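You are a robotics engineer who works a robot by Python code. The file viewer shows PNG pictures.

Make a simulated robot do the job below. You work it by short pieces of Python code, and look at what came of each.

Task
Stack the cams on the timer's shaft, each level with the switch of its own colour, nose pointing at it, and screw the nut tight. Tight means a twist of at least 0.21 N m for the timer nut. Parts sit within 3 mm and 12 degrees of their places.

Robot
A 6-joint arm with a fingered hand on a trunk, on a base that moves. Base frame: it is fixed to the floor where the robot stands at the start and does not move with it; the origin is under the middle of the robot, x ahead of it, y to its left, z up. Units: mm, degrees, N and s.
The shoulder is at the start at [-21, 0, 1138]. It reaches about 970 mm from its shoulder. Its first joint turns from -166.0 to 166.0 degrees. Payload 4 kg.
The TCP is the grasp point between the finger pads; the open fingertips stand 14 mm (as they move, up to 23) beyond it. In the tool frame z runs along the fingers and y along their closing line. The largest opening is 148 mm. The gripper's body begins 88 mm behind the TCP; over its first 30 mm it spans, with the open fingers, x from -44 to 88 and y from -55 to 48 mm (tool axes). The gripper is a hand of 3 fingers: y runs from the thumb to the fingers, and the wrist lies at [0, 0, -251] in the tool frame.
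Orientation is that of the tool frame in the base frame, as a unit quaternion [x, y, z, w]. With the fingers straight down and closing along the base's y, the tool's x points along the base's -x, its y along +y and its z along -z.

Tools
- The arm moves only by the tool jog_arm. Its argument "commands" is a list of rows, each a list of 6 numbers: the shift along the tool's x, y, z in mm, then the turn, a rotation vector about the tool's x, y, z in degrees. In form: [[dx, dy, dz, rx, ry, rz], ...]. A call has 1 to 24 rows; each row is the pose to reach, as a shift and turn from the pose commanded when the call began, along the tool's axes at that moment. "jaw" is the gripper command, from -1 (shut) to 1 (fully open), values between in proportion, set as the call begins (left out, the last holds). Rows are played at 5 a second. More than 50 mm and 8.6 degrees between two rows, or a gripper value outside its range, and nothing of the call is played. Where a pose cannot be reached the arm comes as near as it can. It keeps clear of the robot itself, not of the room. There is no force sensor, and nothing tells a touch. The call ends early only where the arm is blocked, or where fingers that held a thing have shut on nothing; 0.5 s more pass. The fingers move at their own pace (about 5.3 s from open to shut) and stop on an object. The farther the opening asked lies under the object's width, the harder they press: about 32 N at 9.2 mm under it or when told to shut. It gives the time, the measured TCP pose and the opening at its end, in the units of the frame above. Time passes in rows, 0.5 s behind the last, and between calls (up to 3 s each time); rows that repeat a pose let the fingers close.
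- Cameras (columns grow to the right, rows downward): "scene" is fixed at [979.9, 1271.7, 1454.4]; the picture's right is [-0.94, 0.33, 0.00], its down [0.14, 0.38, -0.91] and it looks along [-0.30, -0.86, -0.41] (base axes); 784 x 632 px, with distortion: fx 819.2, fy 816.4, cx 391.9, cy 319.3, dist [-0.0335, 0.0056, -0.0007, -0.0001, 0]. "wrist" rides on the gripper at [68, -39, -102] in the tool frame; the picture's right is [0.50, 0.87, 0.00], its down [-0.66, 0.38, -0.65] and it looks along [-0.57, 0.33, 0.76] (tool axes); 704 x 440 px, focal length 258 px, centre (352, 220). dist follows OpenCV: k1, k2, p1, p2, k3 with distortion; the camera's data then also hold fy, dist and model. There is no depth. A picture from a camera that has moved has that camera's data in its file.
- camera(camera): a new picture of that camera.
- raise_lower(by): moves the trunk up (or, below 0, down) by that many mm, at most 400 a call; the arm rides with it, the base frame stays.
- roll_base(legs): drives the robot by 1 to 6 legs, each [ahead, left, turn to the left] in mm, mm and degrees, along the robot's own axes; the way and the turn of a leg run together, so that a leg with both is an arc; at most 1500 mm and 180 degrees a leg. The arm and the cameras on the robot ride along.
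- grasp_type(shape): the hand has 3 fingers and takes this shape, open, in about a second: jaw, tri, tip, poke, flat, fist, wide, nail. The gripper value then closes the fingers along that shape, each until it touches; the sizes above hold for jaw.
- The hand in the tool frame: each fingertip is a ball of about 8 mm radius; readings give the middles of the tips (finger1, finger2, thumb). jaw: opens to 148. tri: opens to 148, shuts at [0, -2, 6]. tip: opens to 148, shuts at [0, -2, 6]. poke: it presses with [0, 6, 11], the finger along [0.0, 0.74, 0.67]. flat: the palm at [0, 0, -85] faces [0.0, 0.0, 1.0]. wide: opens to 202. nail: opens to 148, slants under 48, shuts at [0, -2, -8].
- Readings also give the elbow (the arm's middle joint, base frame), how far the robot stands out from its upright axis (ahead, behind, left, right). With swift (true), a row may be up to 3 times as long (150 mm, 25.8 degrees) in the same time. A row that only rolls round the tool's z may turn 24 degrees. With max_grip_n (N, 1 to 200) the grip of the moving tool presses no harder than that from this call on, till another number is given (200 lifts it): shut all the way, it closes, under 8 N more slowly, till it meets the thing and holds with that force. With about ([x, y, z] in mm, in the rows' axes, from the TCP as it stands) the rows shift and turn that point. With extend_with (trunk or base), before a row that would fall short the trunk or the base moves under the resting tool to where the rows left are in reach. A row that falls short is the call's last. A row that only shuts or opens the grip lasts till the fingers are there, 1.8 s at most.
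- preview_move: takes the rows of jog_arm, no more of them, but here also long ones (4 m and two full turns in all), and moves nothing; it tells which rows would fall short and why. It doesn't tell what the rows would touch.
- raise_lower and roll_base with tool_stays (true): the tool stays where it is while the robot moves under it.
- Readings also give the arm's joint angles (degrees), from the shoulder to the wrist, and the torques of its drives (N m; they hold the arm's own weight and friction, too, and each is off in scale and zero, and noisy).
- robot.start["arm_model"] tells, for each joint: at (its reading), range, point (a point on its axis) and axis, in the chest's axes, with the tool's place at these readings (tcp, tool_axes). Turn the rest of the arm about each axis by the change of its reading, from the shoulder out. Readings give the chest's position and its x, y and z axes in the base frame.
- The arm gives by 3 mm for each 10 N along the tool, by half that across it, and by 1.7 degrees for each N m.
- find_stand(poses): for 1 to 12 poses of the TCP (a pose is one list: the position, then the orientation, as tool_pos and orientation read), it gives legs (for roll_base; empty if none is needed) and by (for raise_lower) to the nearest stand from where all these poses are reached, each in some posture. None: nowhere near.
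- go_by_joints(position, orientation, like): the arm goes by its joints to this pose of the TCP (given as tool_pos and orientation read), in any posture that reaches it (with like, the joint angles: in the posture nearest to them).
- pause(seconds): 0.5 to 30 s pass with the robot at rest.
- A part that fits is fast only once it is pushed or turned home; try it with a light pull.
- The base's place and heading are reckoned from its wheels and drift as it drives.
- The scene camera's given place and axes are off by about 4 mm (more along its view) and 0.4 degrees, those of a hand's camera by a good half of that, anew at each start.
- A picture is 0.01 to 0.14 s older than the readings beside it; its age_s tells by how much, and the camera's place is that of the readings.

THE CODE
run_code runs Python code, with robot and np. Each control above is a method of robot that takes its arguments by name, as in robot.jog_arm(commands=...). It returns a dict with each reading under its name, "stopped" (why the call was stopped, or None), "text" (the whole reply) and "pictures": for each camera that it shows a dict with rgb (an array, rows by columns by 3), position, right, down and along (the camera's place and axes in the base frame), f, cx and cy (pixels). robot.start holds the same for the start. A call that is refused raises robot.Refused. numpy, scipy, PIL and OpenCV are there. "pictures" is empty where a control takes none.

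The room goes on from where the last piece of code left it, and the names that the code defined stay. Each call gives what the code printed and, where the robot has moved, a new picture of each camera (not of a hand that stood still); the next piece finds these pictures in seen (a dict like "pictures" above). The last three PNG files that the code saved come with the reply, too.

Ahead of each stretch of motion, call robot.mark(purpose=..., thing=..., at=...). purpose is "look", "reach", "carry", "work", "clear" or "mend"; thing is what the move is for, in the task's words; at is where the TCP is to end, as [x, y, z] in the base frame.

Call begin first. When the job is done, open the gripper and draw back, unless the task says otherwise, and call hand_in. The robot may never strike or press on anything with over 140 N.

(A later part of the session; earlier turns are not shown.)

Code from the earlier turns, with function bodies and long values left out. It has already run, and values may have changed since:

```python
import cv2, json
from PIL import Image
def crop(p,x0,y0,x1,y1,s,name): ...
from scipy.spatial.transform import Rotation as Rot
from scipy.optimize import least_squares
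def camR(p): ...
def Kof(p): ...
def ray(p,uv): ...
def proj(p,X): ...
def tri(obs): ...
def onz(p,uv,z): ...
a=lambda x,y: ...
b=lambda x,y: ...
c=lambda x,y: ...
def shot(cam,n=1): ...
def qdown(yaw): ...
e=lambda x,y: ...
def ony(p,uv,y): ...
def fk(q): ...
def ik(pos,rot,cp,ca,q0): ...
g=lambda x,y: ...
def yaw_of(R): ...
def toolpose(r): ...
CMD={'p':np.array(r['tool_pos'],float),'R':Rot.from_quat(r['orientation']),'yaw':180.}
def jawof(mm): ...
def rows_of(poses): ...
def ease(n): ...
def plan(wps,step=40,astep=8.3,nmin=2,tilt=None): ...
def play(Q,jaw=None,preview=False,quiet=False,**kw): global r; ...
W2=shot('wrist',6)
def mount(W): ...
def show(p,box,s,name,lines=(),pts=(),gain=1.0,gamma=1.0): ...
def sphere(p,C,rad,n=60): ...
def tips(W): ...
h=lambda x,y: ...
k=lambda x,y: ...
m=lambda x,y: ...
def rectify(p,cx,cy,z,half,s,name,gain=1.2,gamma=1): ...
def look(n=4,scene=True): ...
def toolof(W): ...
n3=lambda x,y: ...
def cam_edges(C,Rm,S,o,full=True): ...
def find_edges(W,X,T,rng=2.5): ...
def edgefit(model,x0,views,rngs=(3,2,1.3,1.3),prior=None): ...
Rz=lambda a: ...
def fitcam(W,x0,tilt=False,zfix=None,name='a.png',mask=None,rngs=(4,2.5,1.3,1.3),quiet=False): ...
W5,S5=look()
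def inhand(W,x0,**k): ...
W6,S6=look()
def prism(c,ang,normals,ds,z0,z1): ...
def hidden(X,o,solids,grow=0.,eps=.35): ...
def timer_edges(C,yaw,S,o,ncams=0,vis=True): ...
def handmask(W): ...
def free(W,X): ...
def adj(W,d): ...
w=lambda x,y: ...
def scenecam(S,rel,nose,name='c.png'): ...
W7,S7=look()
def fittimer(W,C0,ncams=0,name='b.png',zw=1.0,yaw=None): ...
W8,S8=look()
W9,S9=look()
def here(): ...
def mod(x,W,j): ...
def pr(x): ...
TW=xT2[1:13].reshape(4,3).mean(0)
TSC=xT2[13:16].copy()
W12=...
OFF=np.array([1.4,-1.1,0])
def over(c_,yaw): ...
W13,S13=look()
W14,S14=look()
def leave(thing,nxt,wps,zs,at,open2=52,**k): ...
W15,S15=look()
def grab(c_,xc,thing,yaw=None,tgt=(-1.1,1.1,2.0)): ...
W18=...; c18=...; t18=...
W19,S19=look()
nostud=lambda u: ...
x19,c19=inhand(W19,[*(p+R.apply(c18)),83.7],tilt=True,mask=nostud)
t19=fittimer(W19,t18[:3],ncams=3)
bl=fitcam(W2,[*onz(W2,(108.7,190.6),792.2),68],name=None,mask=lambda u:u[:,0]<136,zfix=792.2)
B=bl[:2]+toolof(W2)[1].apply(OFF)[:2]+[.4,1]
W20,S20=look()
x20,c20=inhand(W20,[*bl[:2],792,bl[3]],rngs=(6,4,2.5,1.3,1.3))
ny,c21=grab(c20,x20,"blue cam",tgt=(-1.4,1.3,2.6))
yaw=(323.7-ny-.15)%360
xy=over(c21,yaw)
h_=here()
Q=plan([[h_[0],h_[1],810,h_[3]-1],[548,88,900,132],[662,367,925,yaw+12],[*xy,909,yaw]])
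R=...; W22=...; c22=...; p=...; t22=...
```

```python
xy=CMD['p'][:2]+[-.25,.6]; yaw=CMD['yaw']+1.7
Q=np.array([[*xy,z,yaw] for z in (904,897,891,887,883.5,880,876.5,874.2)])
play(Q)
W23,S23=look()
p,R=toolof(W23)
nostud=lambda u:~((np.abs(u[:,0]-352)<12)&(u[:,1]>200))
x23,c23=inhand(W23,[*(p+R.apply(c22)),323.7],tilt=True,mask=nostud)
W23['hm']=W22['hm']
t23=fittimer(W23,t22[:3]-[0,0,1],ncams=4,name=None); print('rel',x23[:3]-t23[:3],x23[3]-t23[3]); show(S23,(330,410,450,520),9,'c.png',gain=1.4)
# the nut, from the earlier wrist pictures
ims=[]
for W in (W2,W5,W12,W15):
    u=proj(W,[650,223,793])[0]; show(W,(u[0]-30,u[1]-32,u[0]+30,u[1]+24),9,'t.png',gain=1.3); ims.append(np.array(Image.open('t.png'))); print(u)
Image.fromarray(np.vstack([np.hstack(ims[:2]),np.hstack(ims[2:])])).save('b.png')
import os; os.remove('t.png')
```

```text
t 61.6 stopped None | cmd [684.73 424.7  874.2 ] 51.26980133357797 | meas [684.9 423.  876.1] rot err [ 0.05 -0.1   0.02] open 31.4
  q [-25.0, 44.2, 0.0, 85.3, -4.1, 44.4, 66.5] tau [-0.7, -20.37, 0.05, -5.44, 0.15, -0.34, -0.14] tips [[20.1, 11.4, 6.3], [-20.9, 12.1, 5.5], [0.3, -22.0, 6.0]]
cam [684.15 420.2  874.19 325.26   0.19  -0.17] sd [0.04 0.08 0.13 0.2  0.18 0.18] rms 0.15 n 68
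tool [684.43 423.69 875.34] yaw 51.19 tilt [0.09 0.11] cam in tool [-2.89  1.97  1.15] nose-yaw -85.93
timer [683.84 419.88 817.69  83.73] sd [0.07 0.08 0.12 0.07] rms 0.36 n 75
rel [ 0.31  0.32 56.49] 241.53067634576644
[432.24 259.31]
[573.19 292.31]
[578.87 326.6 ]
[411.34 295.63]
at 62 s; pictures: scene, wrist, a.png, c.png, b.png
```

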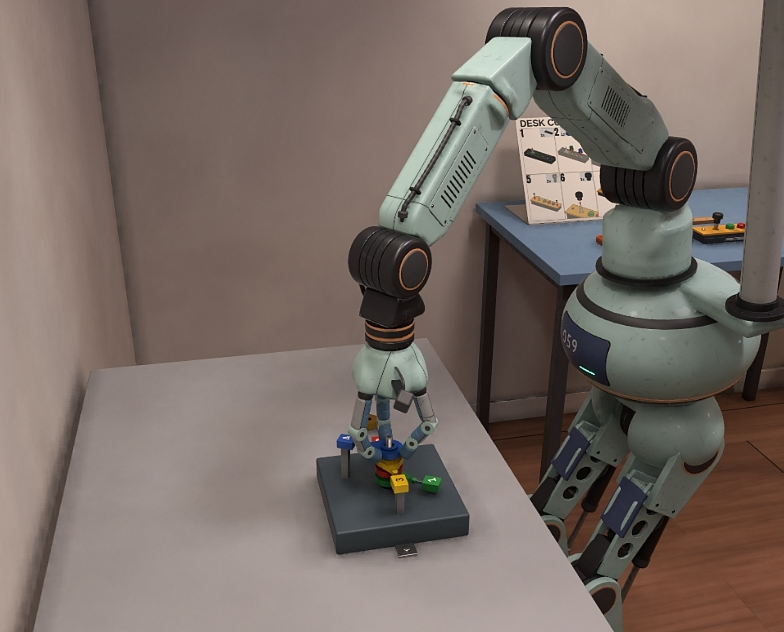

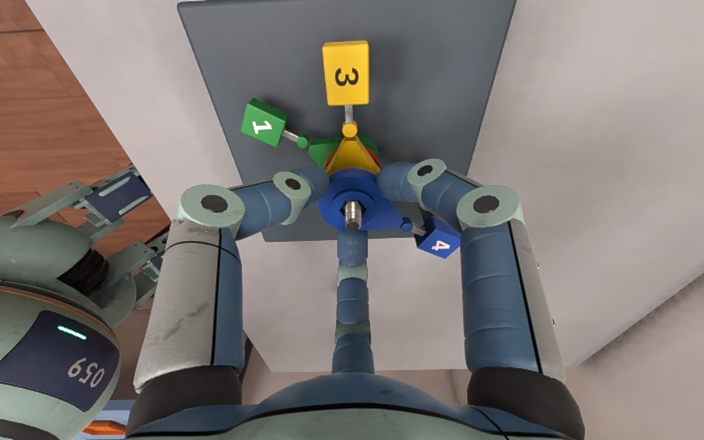

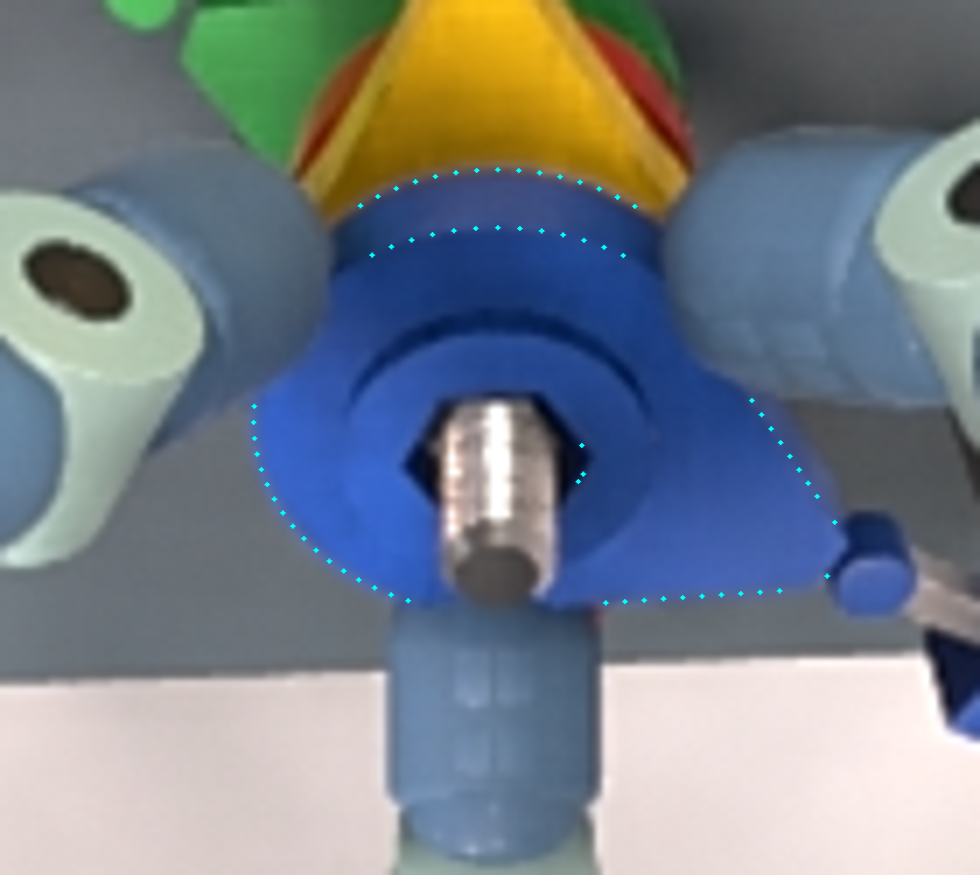

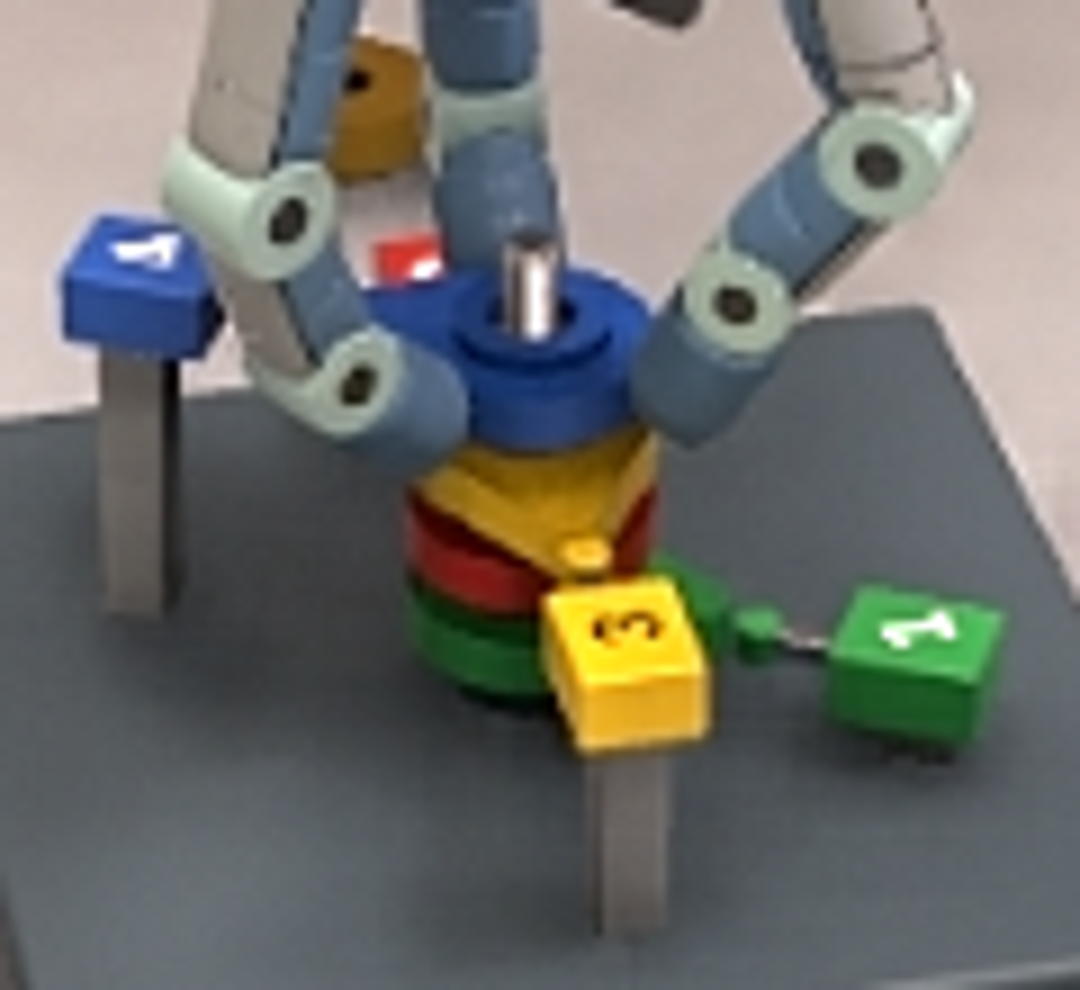

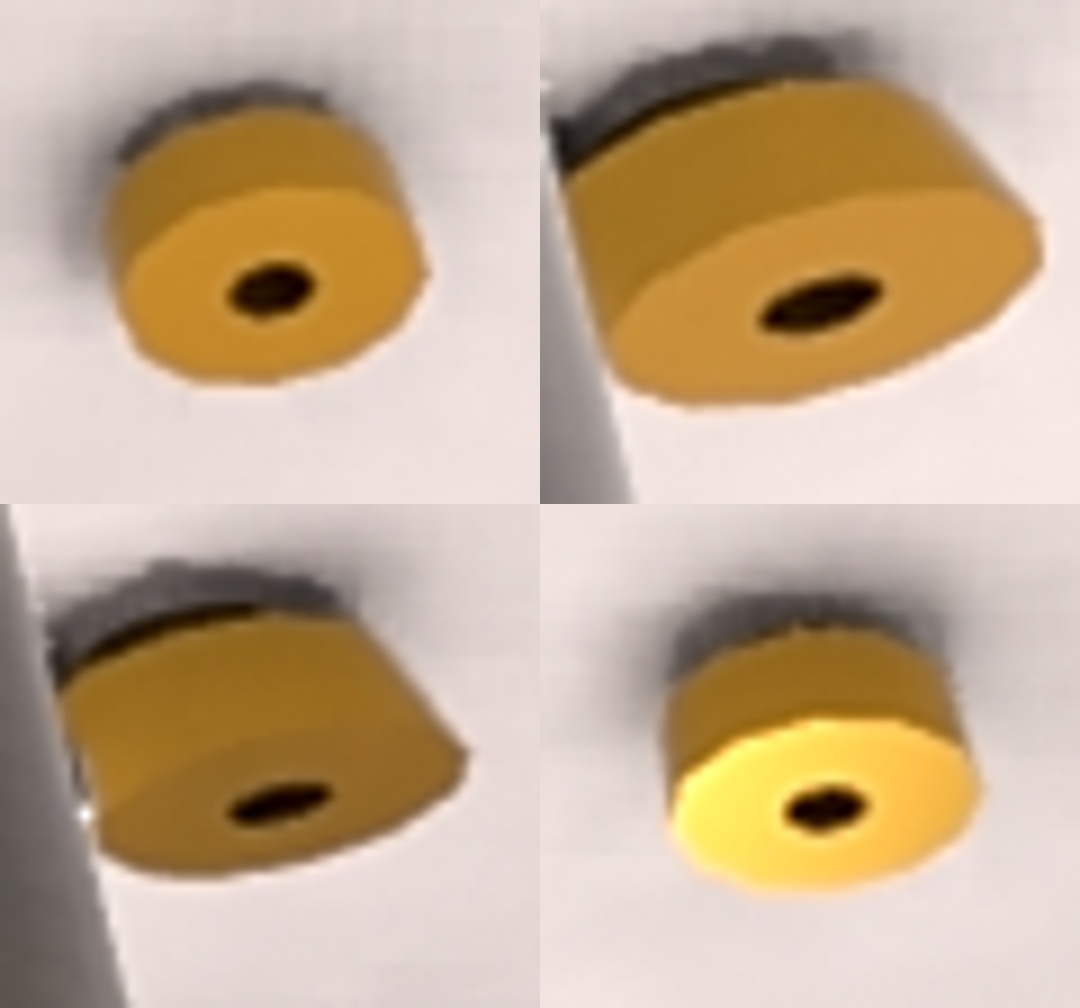

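```python
NS=dict(R=15.,t=11.,rh=4.1)
def nut_edges(C,Rm,S,o,n=12):
    X=[];T=[];V=[];ol=Rm.T@(o-C)
    vs=[S['R']*np.array([np.cos(t),np.sin(t)]) for t in 2*np.pi*(np.arange(n+1)+.5)/n]
    for z,near in ((0,lambda f:f<0 or f>.2),(-S['t'],lambda f:f>.2)):
        for i in range(n):
            A,B=vs[i],vs[i+1];d=(B-A)/np.linalg.norm(B-A);nr=np.array([d[1],-d[0]])
            for s in np.linspace(.12,.88,6):
                x=A+s*(B-A);X.append([*x,z]);T.append([*d,0]);V.append(near((ol[:2]-x)@nr/(ol[2]-z)))
    for t in np.linspace(0,2*np.pi,24,endpoint=False):
        X.append([S['rh']*np.cos(t),S['rh']*np.sin(t),0]);T.append([-np.sin(t),np.cos(t),0]);V.append(True)
    return np.array(X)@Rm.T+C,np.array(T)@Rm.T,np.array(V)
views=[W2,W5,W15]
def mod(x,W,j):
    X,T,V=nut_edges(x[4+3*j:7+3*j],Rz(x[0]),dict(R=x[1],t=x[2],rh=x[3]),W['position'])
    if j==1: V=V&(proj(W,X)[:,0]>556)
    return X,T,V
for a0 in (0,10,20):
    x0=np.r_[a0,15,11,4.1,[650,223,793]*3]
    x,sd,rms,obs=edgefit(mod,x0,views,prior=lambda x:(x[[6,9,12]]-792.5)*.5); print(x,rms)
```

```text
[  9.2   14.99  10.17   3.86 650.08 222.73 792.29 651.24 223.27 793.19 649.43 225.25 792.4 ] 0.15604694474697503
[  9.48  15.01  10.18   3.87 650.31 222.76 792.1  651.49 223.36 793.06 649.35 224.96 792.56] 0.21359666951656475
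[ 12.67  15.03  10.2    3.87 650.32 222.78 792.1  651.15 223.23 793.23 649.35 225.01 792.53] 0.20844750004834062
at 62 s; pictures: none, as the robot has not moved
```

```python
NS.update(R=15.,t=10.2,rh=3.9)
leave("blue cam","timer nut",[[672,345,925,95],[653,245,868,146],[649.1,224.6,817,159.2]],(880,894),[649,224.6,793])
W24,S24=look()
show(S24,(330,385,450,505),9,'c.png',gain=1.4)
def fitnut(W,x0,tilt=False,zfix=None,name='a.png',rngs=(4,2.5,1.3,1.3),angs=(0,)):
    def Rm(x): return (Rot.from_rotvec([x[4],x[5],0],degrees=True).as_matrix() if tilt else np.eye(3))@Rz(x[3])
    p,R=toolof(W)
    def mod(x,W,j):
        X,T,V=nut_edges(x[:3],Rm(x),NS,W['position'])
        o=W['position']; d=X-o; D=np.linalg.norm(d,axis=1); d=d/D[:,None]
        for t in p+R.apply(np.array(W['rd']['fingertips'])+[-1.4,1,1.7]):
            al=d@(t-o); V=V&~((np.linalg.norm(t-o-al[:,None]*d,axis=1)<9.6)&(al<D+4))
        return X,T,V
    best=None
    for da in angs:
        x1=list(x0)+([0,0] if tilt and len(x0)==4 else []); x1[3]+=da
        out=edgefit(mod,x1,[W],rngs=rngs,prior=None if zfix is None else (lambda x:np.array([(x[2]-zfix)*50])))
        if best is None or out[2]<best[2]: best=out
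    x,sd,rms,obs=best; c_=R.inv().apply(x[:3]-p)
    print('nut',x,'sd',sd,'rms %.2f'%rms,'n',obs[0][2].sum()); print('  tool',p,'yaw %.2f'%yaw_of(R),'tilt',np.degrees(R.as_matrix()[:2,2]),'nut in tool',c_,'flat-yaw %.1f'%((x[3]-yaw_of(R)+15)%30-15))
    if name: show(W,(283,130,423,255),7,name,pts=proj(W,mod(x,W,0)[0])[obs[0][2]],gain=1.3)
    return x,c_
x24,c24=fitnut(W24,[650.5,223,792.5,9.2],angs=(0,10,20))
```

```text
t 62.6 stopped None | cmd [684.73 424.7  874.2 ] 51.26980133357797 | meas [686.7 423.4 875.8] rot err [ 0.05 -0.1   0.02] open 46.4
  q [-25.0, 44.2, 0.0, 85.3, -4.1, 44.3, 66.5] tau [-0.75, -21.15, 0.27, -5.76, 0.01, -0.12, -0.09] tips [[27.1, 14.9, 5.5], [-27.5, 15.9, 5.0], [-0.1, -31.1, 6.4]]
18 [[684.73 424.7  894.    51.27]
 [684.55 423.5  921.    51.94]
 [682.86 412.57 922.84  58.03]
 [680.58 397.93 923.86  66.14]]
t 66.7 stopped None | cmd [649.1 224.6 817. ] 159.19999999999996 | meas [649.6 222.1 817.6] rot err [0.25 0.07 0.07] open 51.9
  q [-5.1, 41.2, 0.0, 105.1, -1.0, 26.9, -63.4] tau [-0.35, -19.38, 0.2, -3.98, -0.12, -0.13, -0.07] tips [[29.2, 16.4, 5.8], [-28.7, 17.3, 6.3], [-0.6, -33.9, 5.3]]
nut [650.66 223.01 791.54  38.65] sd [0.1  0.03 0.16 0.53] rms 0.23 n 112
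  tool [647.65 222.54 816.21] yaw 159.27 tilt [-0.08  0.11] nut in tool [-2.7   1.48 24.67] flat-yaw -0.6
at 67 s; pictures: scene, wrist, c.png, a.png
```

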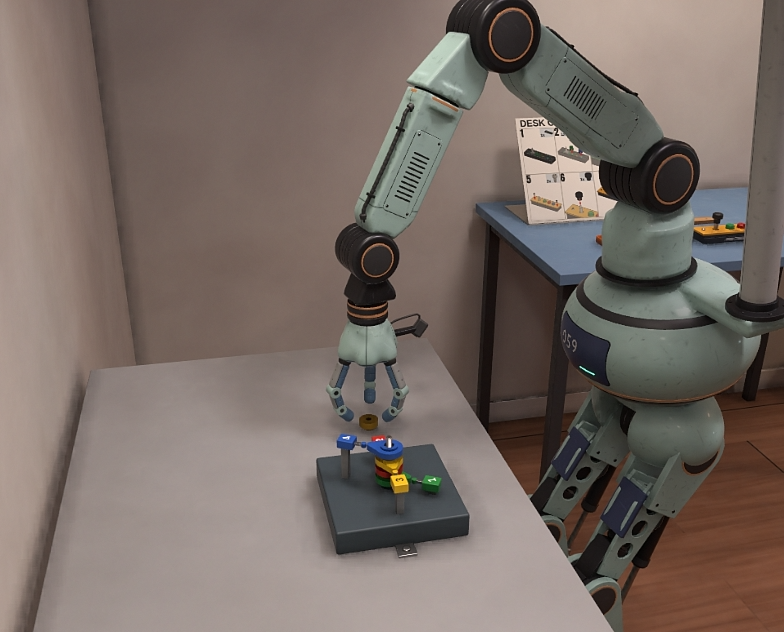

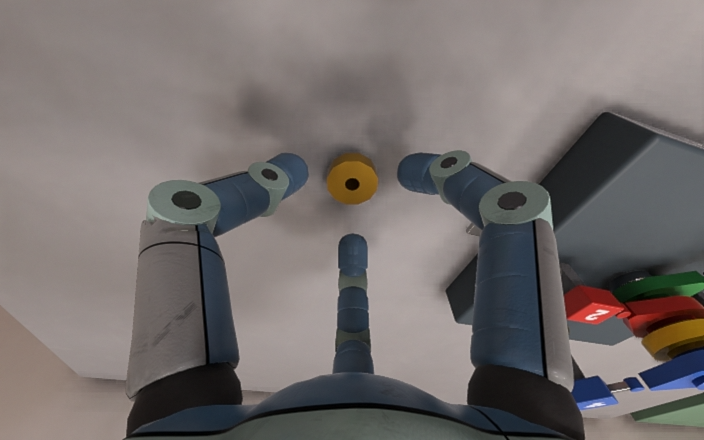

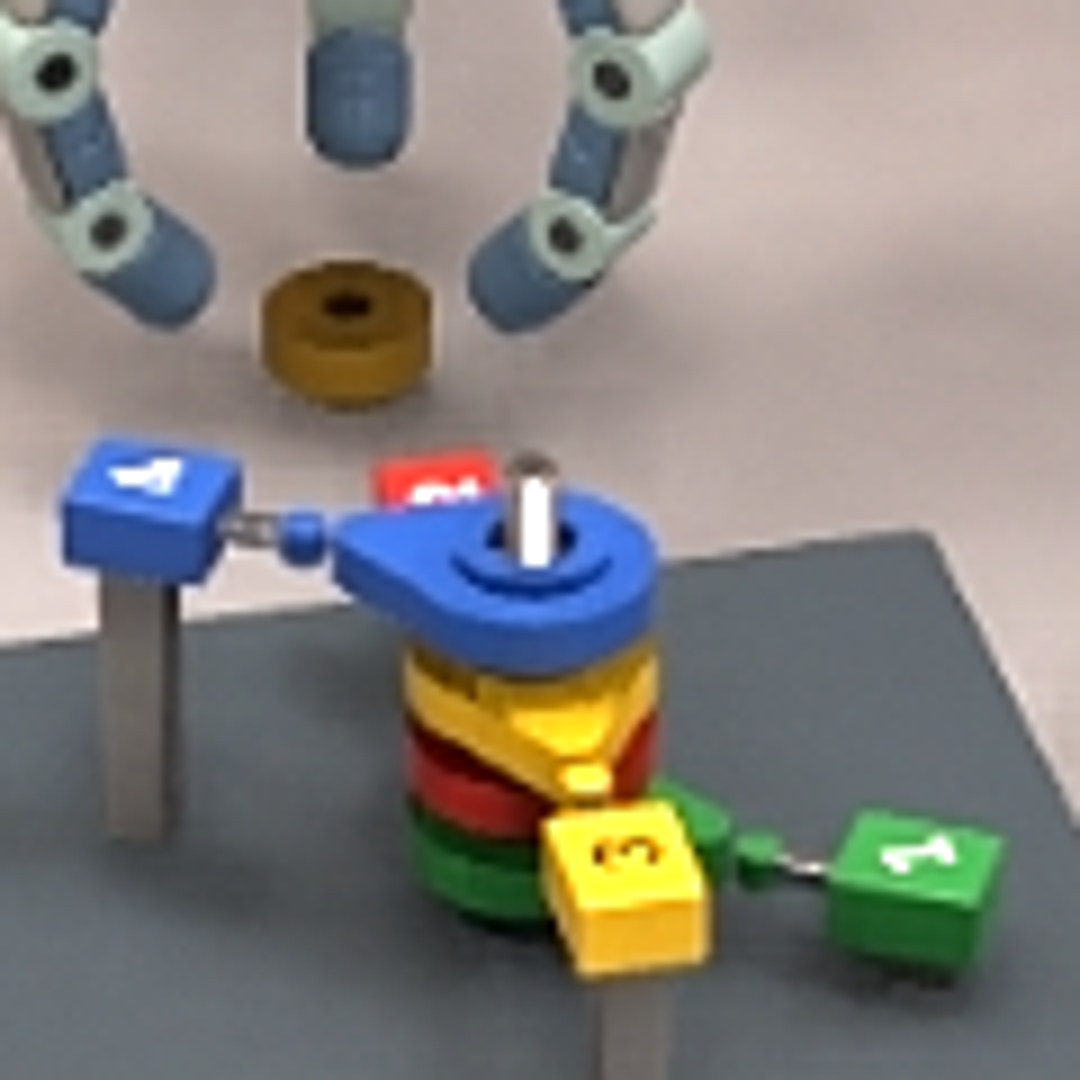

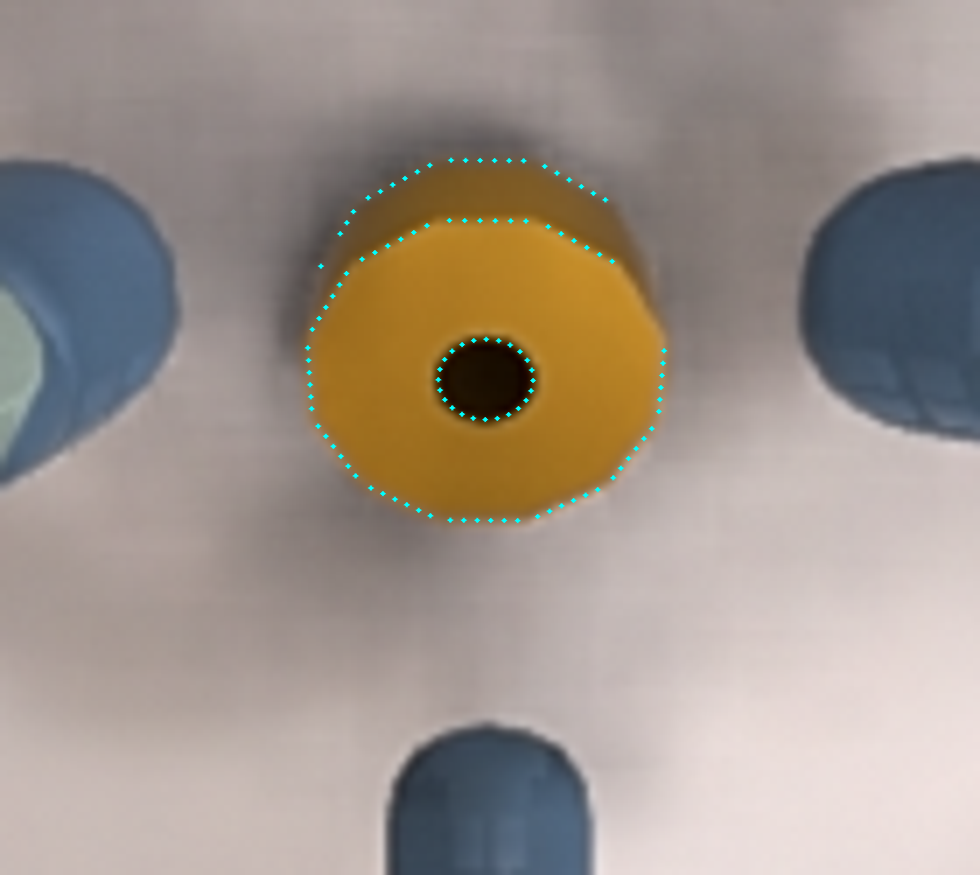

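```python
tgt=np.array([-1.6,1.3,3.0])
P_=CMD['p']+CMD['R'].apply(c24-tgt)
robot.mark(purpose="reach",thing="timer nut",at=[float(v) for v in P_])
play(plan([[*P_,158.8]],step=10),jaw=jawof(39))
W25,_=look(2,False); x25,c25=fitnut(W25,[*x24[:4]],name=None)
if np.linalg.norm(c25-tgt)<2:
    play(np.array([here()]),jaw=-1,max_grip_n=12)
    W26,_=look(3,False); x26,c26=fitnut(W26,[*x25[:4]],tilt=True,rngs=(5,3,2,1.3))
```

```text
t 67.9 stopped None | cmd [650.19 224.38 795.33] 158.8 | meas [650.6 223.1 796.6] rot err [ 0.25  0.07 -0.23] open 36.7
  q [-5.1, 44.1, 0.0, 103.9, -1.1, 25.2, -62.7] tau [0.1, -19.91, 0.17, -3.67, 0.01, -0.11, -0.13] tips [[23.7, 12.7, 6.0], [-23.3, 14.0, 6.1], [0.7, -26.9, 6.3]]
nut [651.46 222.46 792.04  39.42] sd [0.11 0.03 0.17 0.65] rms 0.28 n 125
  tool [649.93 222.99 794.99] yaw 158.65 tilt [-0.17  0.05] nut in tool [-1.62  0.06  2.94] flat-yaw 0.8
t 69.0 stopped None | cmd [650.19 224.38 795.33] 158.8 | meas [650.5 223.2 796.4] rot err [ 0.25  0.07 -0.23] open 23.1
  q [-5.1, 44.2, 0.0, 103.9, -1.1, 25.2, -62.7] tau [-0.05, -19.42, 0.07, -4.26, 0.0, -0.06, -0.11] tips [[18.3, 9.8, 6.3], [-16.9, 10.5, 5.2], [0.3, -19.0, 5.4]]
nut [652.67 223.96 791.78  41.06  -0.51  -1.21] sd [0.16 0.05 0.22 0.68 0.41 0.3 ] rms 0.29 n 94
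  tool [649.83 223.12 794.79] yaw 158.67 tilt [-0.17  0.05] nut in tool [-2.34  1.82  3.  ] flat-yaw 2.4
at 69 s; pictures: scene, wrist, a.png
```

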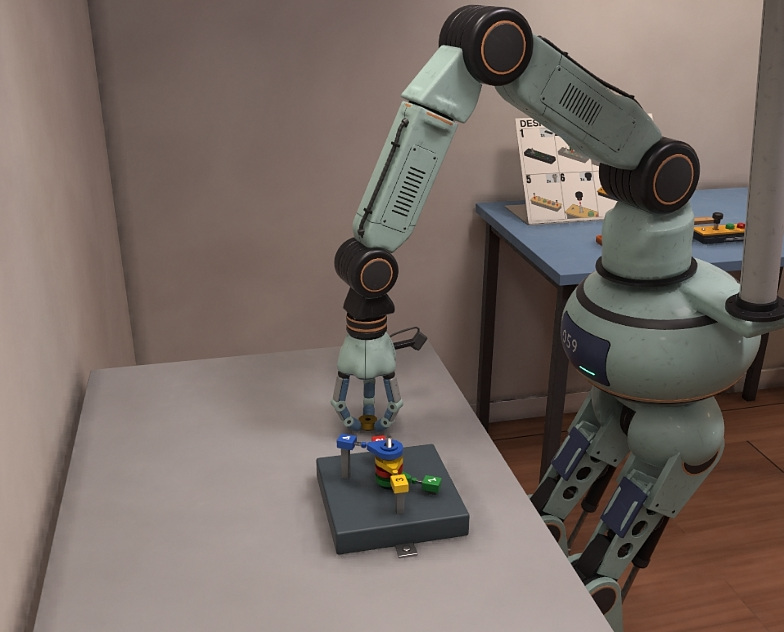

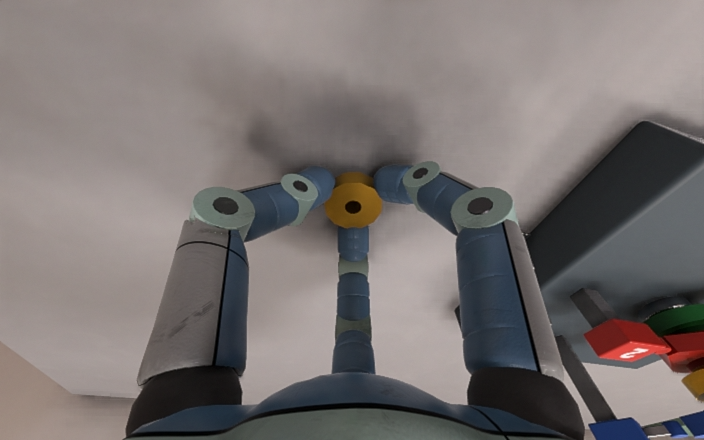

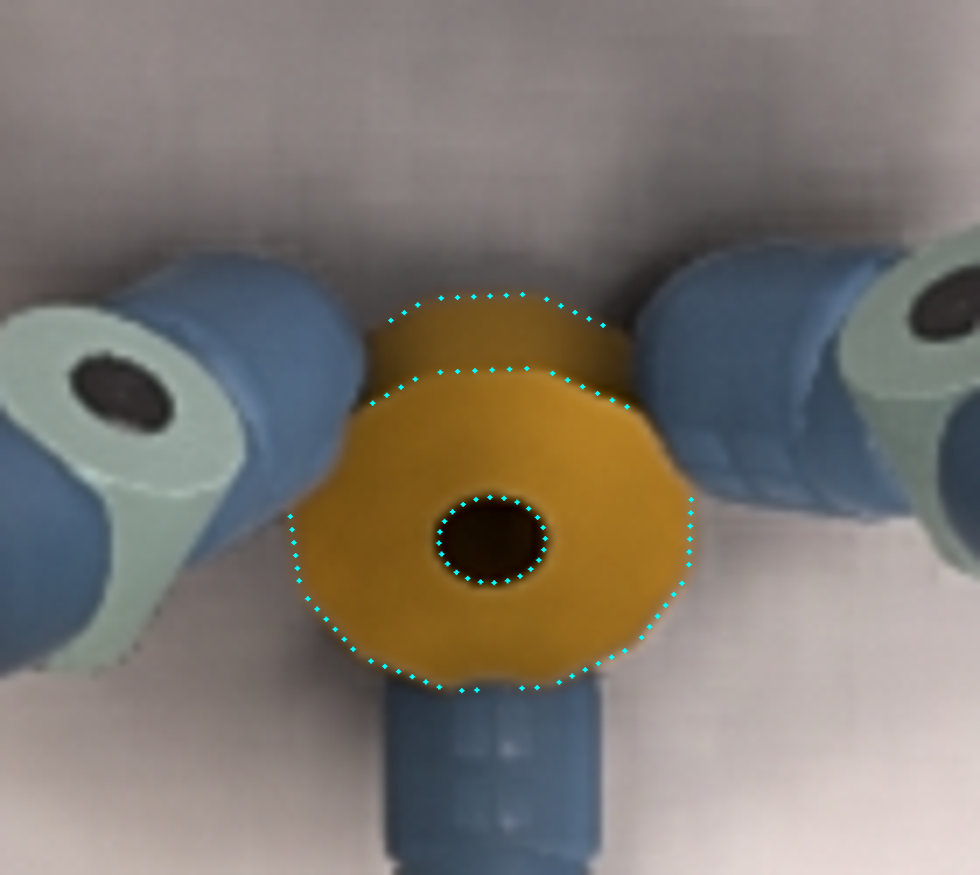

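```python
data=[(W6,(683,423,946,256),0),(W7,(684.6,426.6,887.5,256),0),(W8,(684.8,425.9,871,257),0),(W9,(684.8,426,831,258),1),(W13,(685.95,422.78,909,207.6),1),(W14,(686.3,421.98,845.5,206.5),2),(W18,(683.76,425.83,909,56.67),2),(W19,(683.91,423.43,860.5,56.57),3),(W22,(684.98,424.1,909,49.57),3),(W23,(684.73,424.7,874.2,51.27),4)]
A=[];b_=[];zs=[]
def axis_in_tool(W,t,zt=8):
    p,R=toolof(W); return R.inv().apply(np.array([t[0],t[1],p[2]-zt])-p)
for W,cm,nc in data:
    p,R=toolof(W); t=fittimer(W,np.r_[np.array([684.2,422.1])-R.apply(OFF)[:2],817.5],ncams=nc,name=None)
    a_=axis_in_tool(W,t); M=qdown(cm[3]).as_matrix()[:2,:2]
    A.append(np.c_[np.eye(2),-M]); b_.append(np.array(cm[:2])+M@a_[:2]); zs.append(cm[2]-(p[2]-t[2]))
A=np.vstack(A);b_=np.concatenate(b_); s=np.linalg.lstsq(A,b_,rcond=None)[0]; print(s,(A@s-b_).reshape(-1,2).T,np.array(zs))
SH=s[:2]; OFF=np.r_[s[2:],0]
yaw=283; xy=over(c26,yaw); print(xy)
h_=here()
Q=plan([[h_[0],h_[1],810,h_[3]+2],[657,262,905,200],[678,385,922,268],[*xy,907,yaw]]); print(len(Q),Q[:5],Q[-4:]); print(play(Q,preview=True))
robot.mark(purpose="carry",thing="timer nut",at=[float(xy[0]),float(xy[1]),900])
play(Q)
W27,S27=look()
p,R=toolof(W27)
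x27,c27=fitnut(W27,[*(p+R.apply(c26)),yaw+2],tilt=True)
t27=fittimer(W27,np.r_[np.array([684.2,422.1])-R.apply(OFF)[:2],817.5],ncams=4); print('rel',x27[:3]-t27[:3]); show(S27,(345,400,435,480),12,'c.png',gain=1.4)
```

```text
timer [682.98 423.85 817.06  83.64] sd [0.04 0.09 0.27 0.08] rms 0.33 n 126
timer [682.5  424.07 815.85  83.7 ] sd [0.03 0.04 0.1  0.04] rms 0.26 n 111
timer [682.86 422.86 817.36  83.73] sd [0.03 0.04 0.07 0.04] rms 0.27 n 115
timer [684.34 423.16 817.96  83.67] sd [0.03 0.04 0.05 0.02] rms 0.30 n 112
timer [684.38 424.64 818.88  83.67] sd [0.05 0.06 0.12 0.05] rms 0.30 n 90
timer [686.14 424.16 817.79  83.82] sd [0.05 0.05 0.07 0.03] rms 0.24 n 53
timer [684.42 420.58 818.3   83.38] sd [0.14 0.14 0.41 0.12] rms 0.42 n 72
timer [684.49 419.82 816.49  83.68] sd [0.05 0.07 0.1  0.05] rms 0.36 n 85
timer [682.85 420.3  819.12  83.28] sd [0.17 0.13 0.42 0.13] rms 0.43 n 63
timer [683.84 419.86 817.66  83.73] sd [0.07 0.08 0.12 0.07] rms 0.36 n 75
[684.58 423.29   2.16  -1.18] [[-0.14 -0.19  0.1  -0.26  0.49  0.22 -0.55 -0.18  0.48  0.02]
 [-0.57  0.36 -0.51  0.11  0.34  0.05  0.07  0.12  0.03  0.  ]] [815.74 815.9  817.55 815.58 817.15 815.51 818.25 815.98 817.72 816.52]
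[685.24 423.26]
19 [[650.19 224.38 804.77 159.94]
 [650.37 225.36 822.86 163.57]
 [651.16 229.69 843.87 169.44]
 [652.49 236.97 866.39 177.27]
 [653.96 245.08 884.5  185.11]] [[679.38 392.52 921.18 271.25]
 [682.12 407.1  915.81 277.13]
 [684.16 417.67 910.12 281.04]
 [685.24 423.26 907.   283.  ]]
every row is in reach
fingertips at the last pose, as now bent (base frame): [[680.0, 402.0, 902.0], [672.0, 436.0, 902.0], [704.0, 426.0, 902.0]]
t 73.3 stopped None | cmd [685.24 423.26 907.  ] 282.99999999999994 | meas [686.4 421.8 909.9] rot err [0.   0.   0.07] open 22.8
  q [-25.1, 41.1, 0.0, 85.0, -3.9, 47.8, -165.6] tau [-1.05, -20.55, 0.12, -6.38, -0.11, -0.01, -0.13] tips [[18.3, 9.8, 6.3], [-16.9, 10.5, 5.2], [0.3, -19.0, 5.4]]
nut [683.95 424.62 905.01 285.09   0.7    1.23] sd [0.13 0.14 0.25 0.77 0.37 0.39] rms 0.30 n 94
  tool [686.04 422.72 907.6 ] yaw -77.06 tilt [-0.04 -0.04] nut in tool [-2.32  1.6   2.59] flat-yaw 2.2
timer [683.73 423.82 817.62  83.62] sd [0.16 0.06 0.22 0.12] rms 0.37 n 63
rel [ 0.22  0.8  87.39]
at 73 s; pictures: scene, wrist, a.png, b.png, c.png
```

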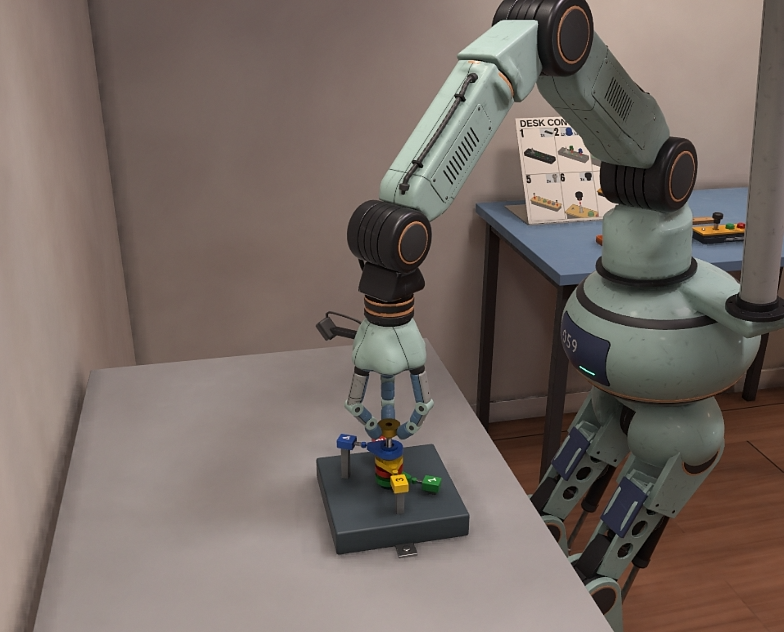

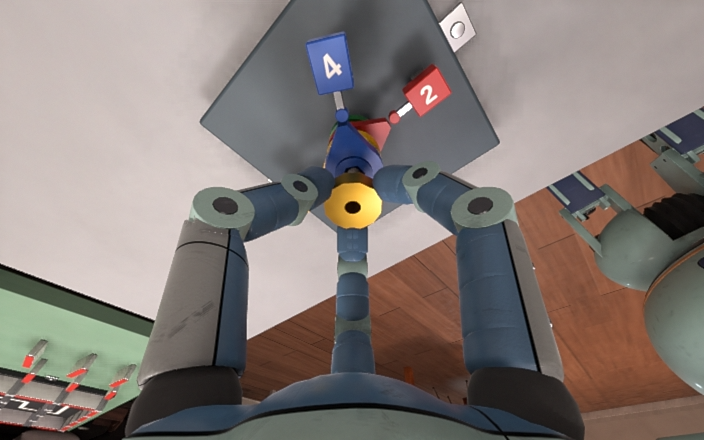

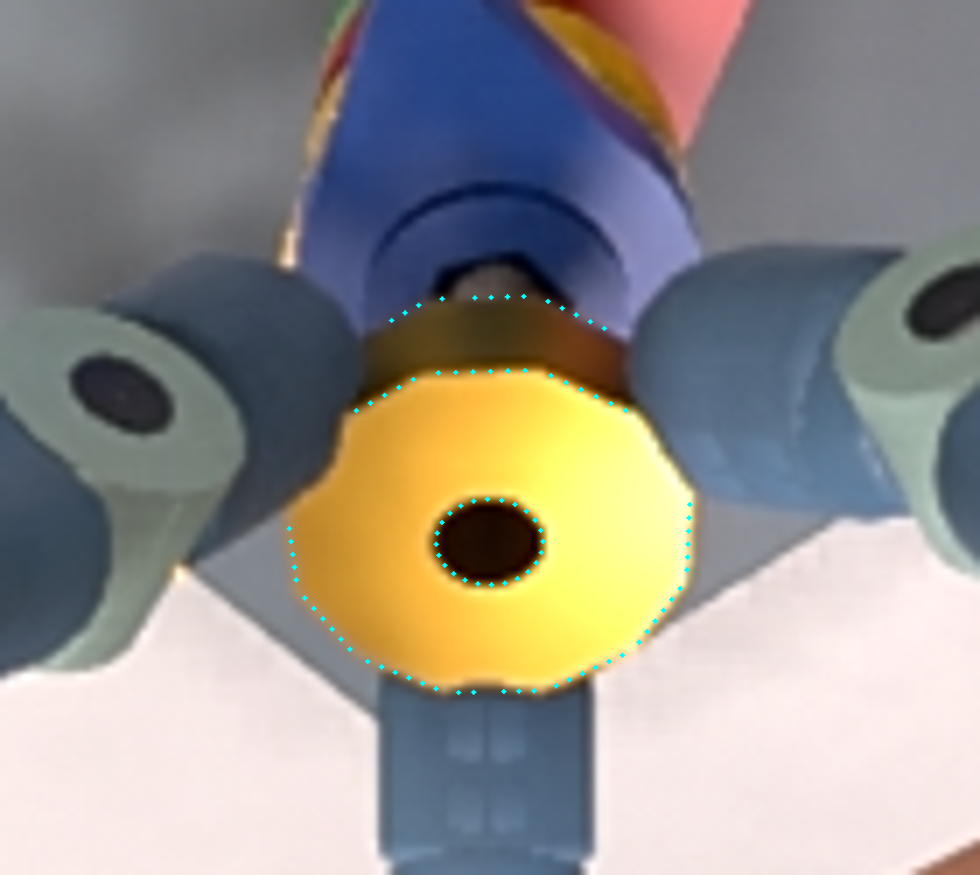

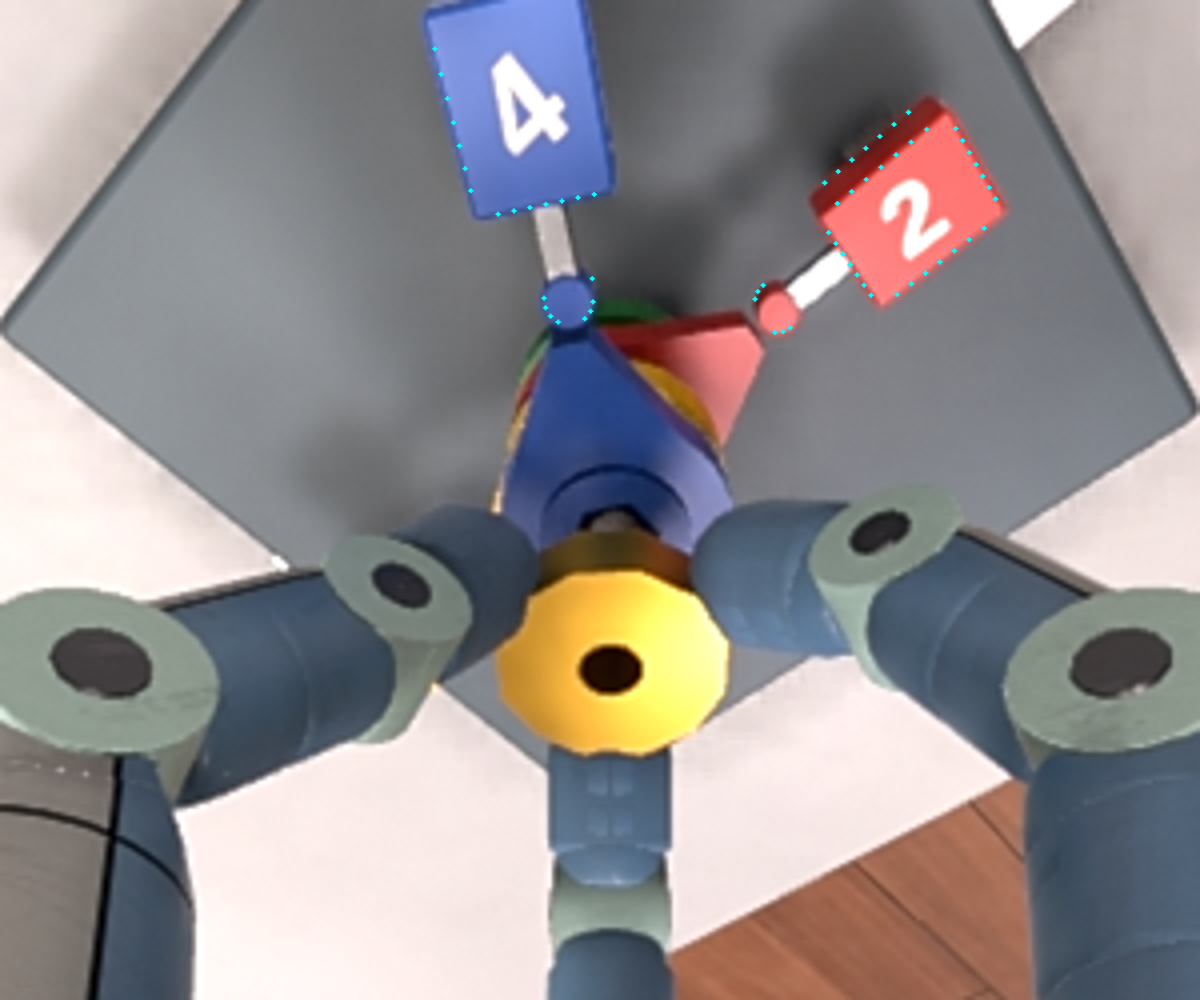

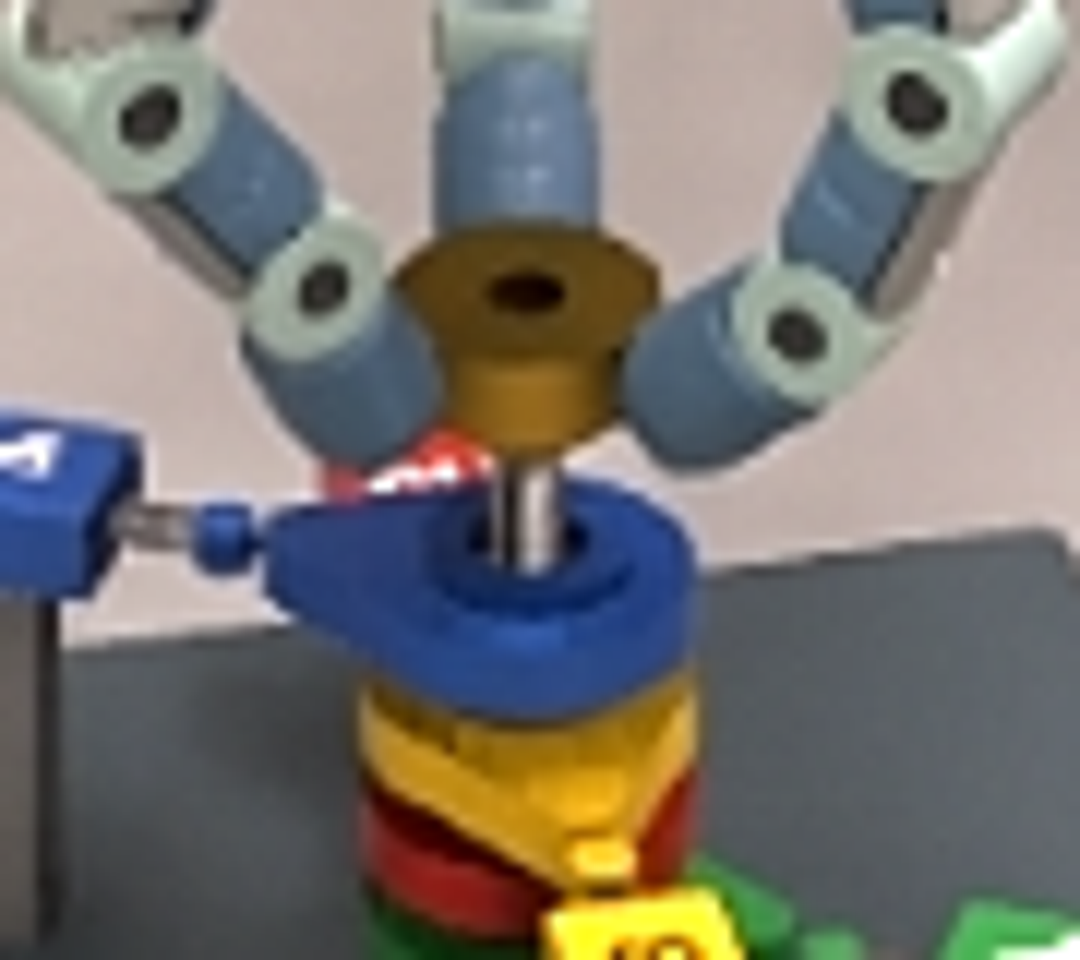

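```python
def scene_nut(S,zguess):
    """height of the nut's top over the collar and its sideways offset, from its hole in the scene picture"""
    u=proj(S,TSC+[0,0,zguess])[0]; im=S['rgb'][...,0]
    for it in range(3):
        x0,y0=int(round(u[0])),int(round(u[1])); Y,X=np.mgrid[y0-3:y0+4,x0-5:x0+6]; v=im[Y,X]
        wgt=np.clip(np.percentile(v,55)*.85-v,0,None); u=np.array([(wgt*X).sum(),(wgt*Y).sum()])/wgt.sum()
    s=least_squares(lambda x:proj(S,TSC+x[0]*S['right']+[0,0,x[1]])[0]-u,[0,zguess]).x
    return s
def status(zg,pics=True,c_=None):
    global Wn,Sn,xn,cn,tn
    Wn,Sn=look(3); p,R=toolof(Wn)
    xn,cn=fitnut(Wn,[*(p+R.apply(c27 if c_ is None else c_)),CMD['yaw']],tilt=True,name='a.png' if pics else None,angs=(0,10,20))
    tn=fittimer(Wn,np.r_[np.array([684.2,422.1])-R.apply(OFF)[:2],817.5],ncams=4,name=None)
    print('  wrist rel',xn[:3]-tn[:3],'scene (right, z)',scene_nut(Sn,zg))
    if pics: show(Sn,(345,400,435,480),12,'c.png',gain=1.4)
print(scene_nut(S27,87.4))
xy=CMD['p'][:2]+[-.1,-.45]
play(np.array([[*xy,z,283] for z in (904.5,902.5,900.7,899)]))
status(81)
```

```text
[ 0.13 86.52]
t 74.4 stopped None | cmd [685.14 422.81 899.  ] 283.0 | meas [686.  421.5 900.8] rot err [0.07 0.09 0.07] open 22.8
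  q [-25.0, 41.8, 0.0, 85.2, -3.9, 46.8, -165.6] tau [-0.75, -20.77, 0.19, -6.13, -0.06, -0.18, -0.09] tips [[18.3, 9.8, 6.3], [-16.9, 10.5, 5.2], [0.3, -19.0, 5.4]]
nut [682.25 422.77 898.37 315.33   0.21   1.09] sd [0.09 0.09 0.18 0.58 0.28 0.27] rms 0.26 n 100
  tool [684.05 421.17 900.47] yaw -77.00 tilt [0.06 0.02] nut in tool [-1.96  1.4   2.1 ] flat-yaw 2.3
timer [681.48 422.79 817.43  83.53] sd [0.15 0.08 0.25 0.11] rms 0.43 n 71
  wrist rel [ 0.77 -0.02 80.93] scene (right, z) [-0.42 79.59]
at 74 s; pictures: scene, wrist, a.png, c.png
```

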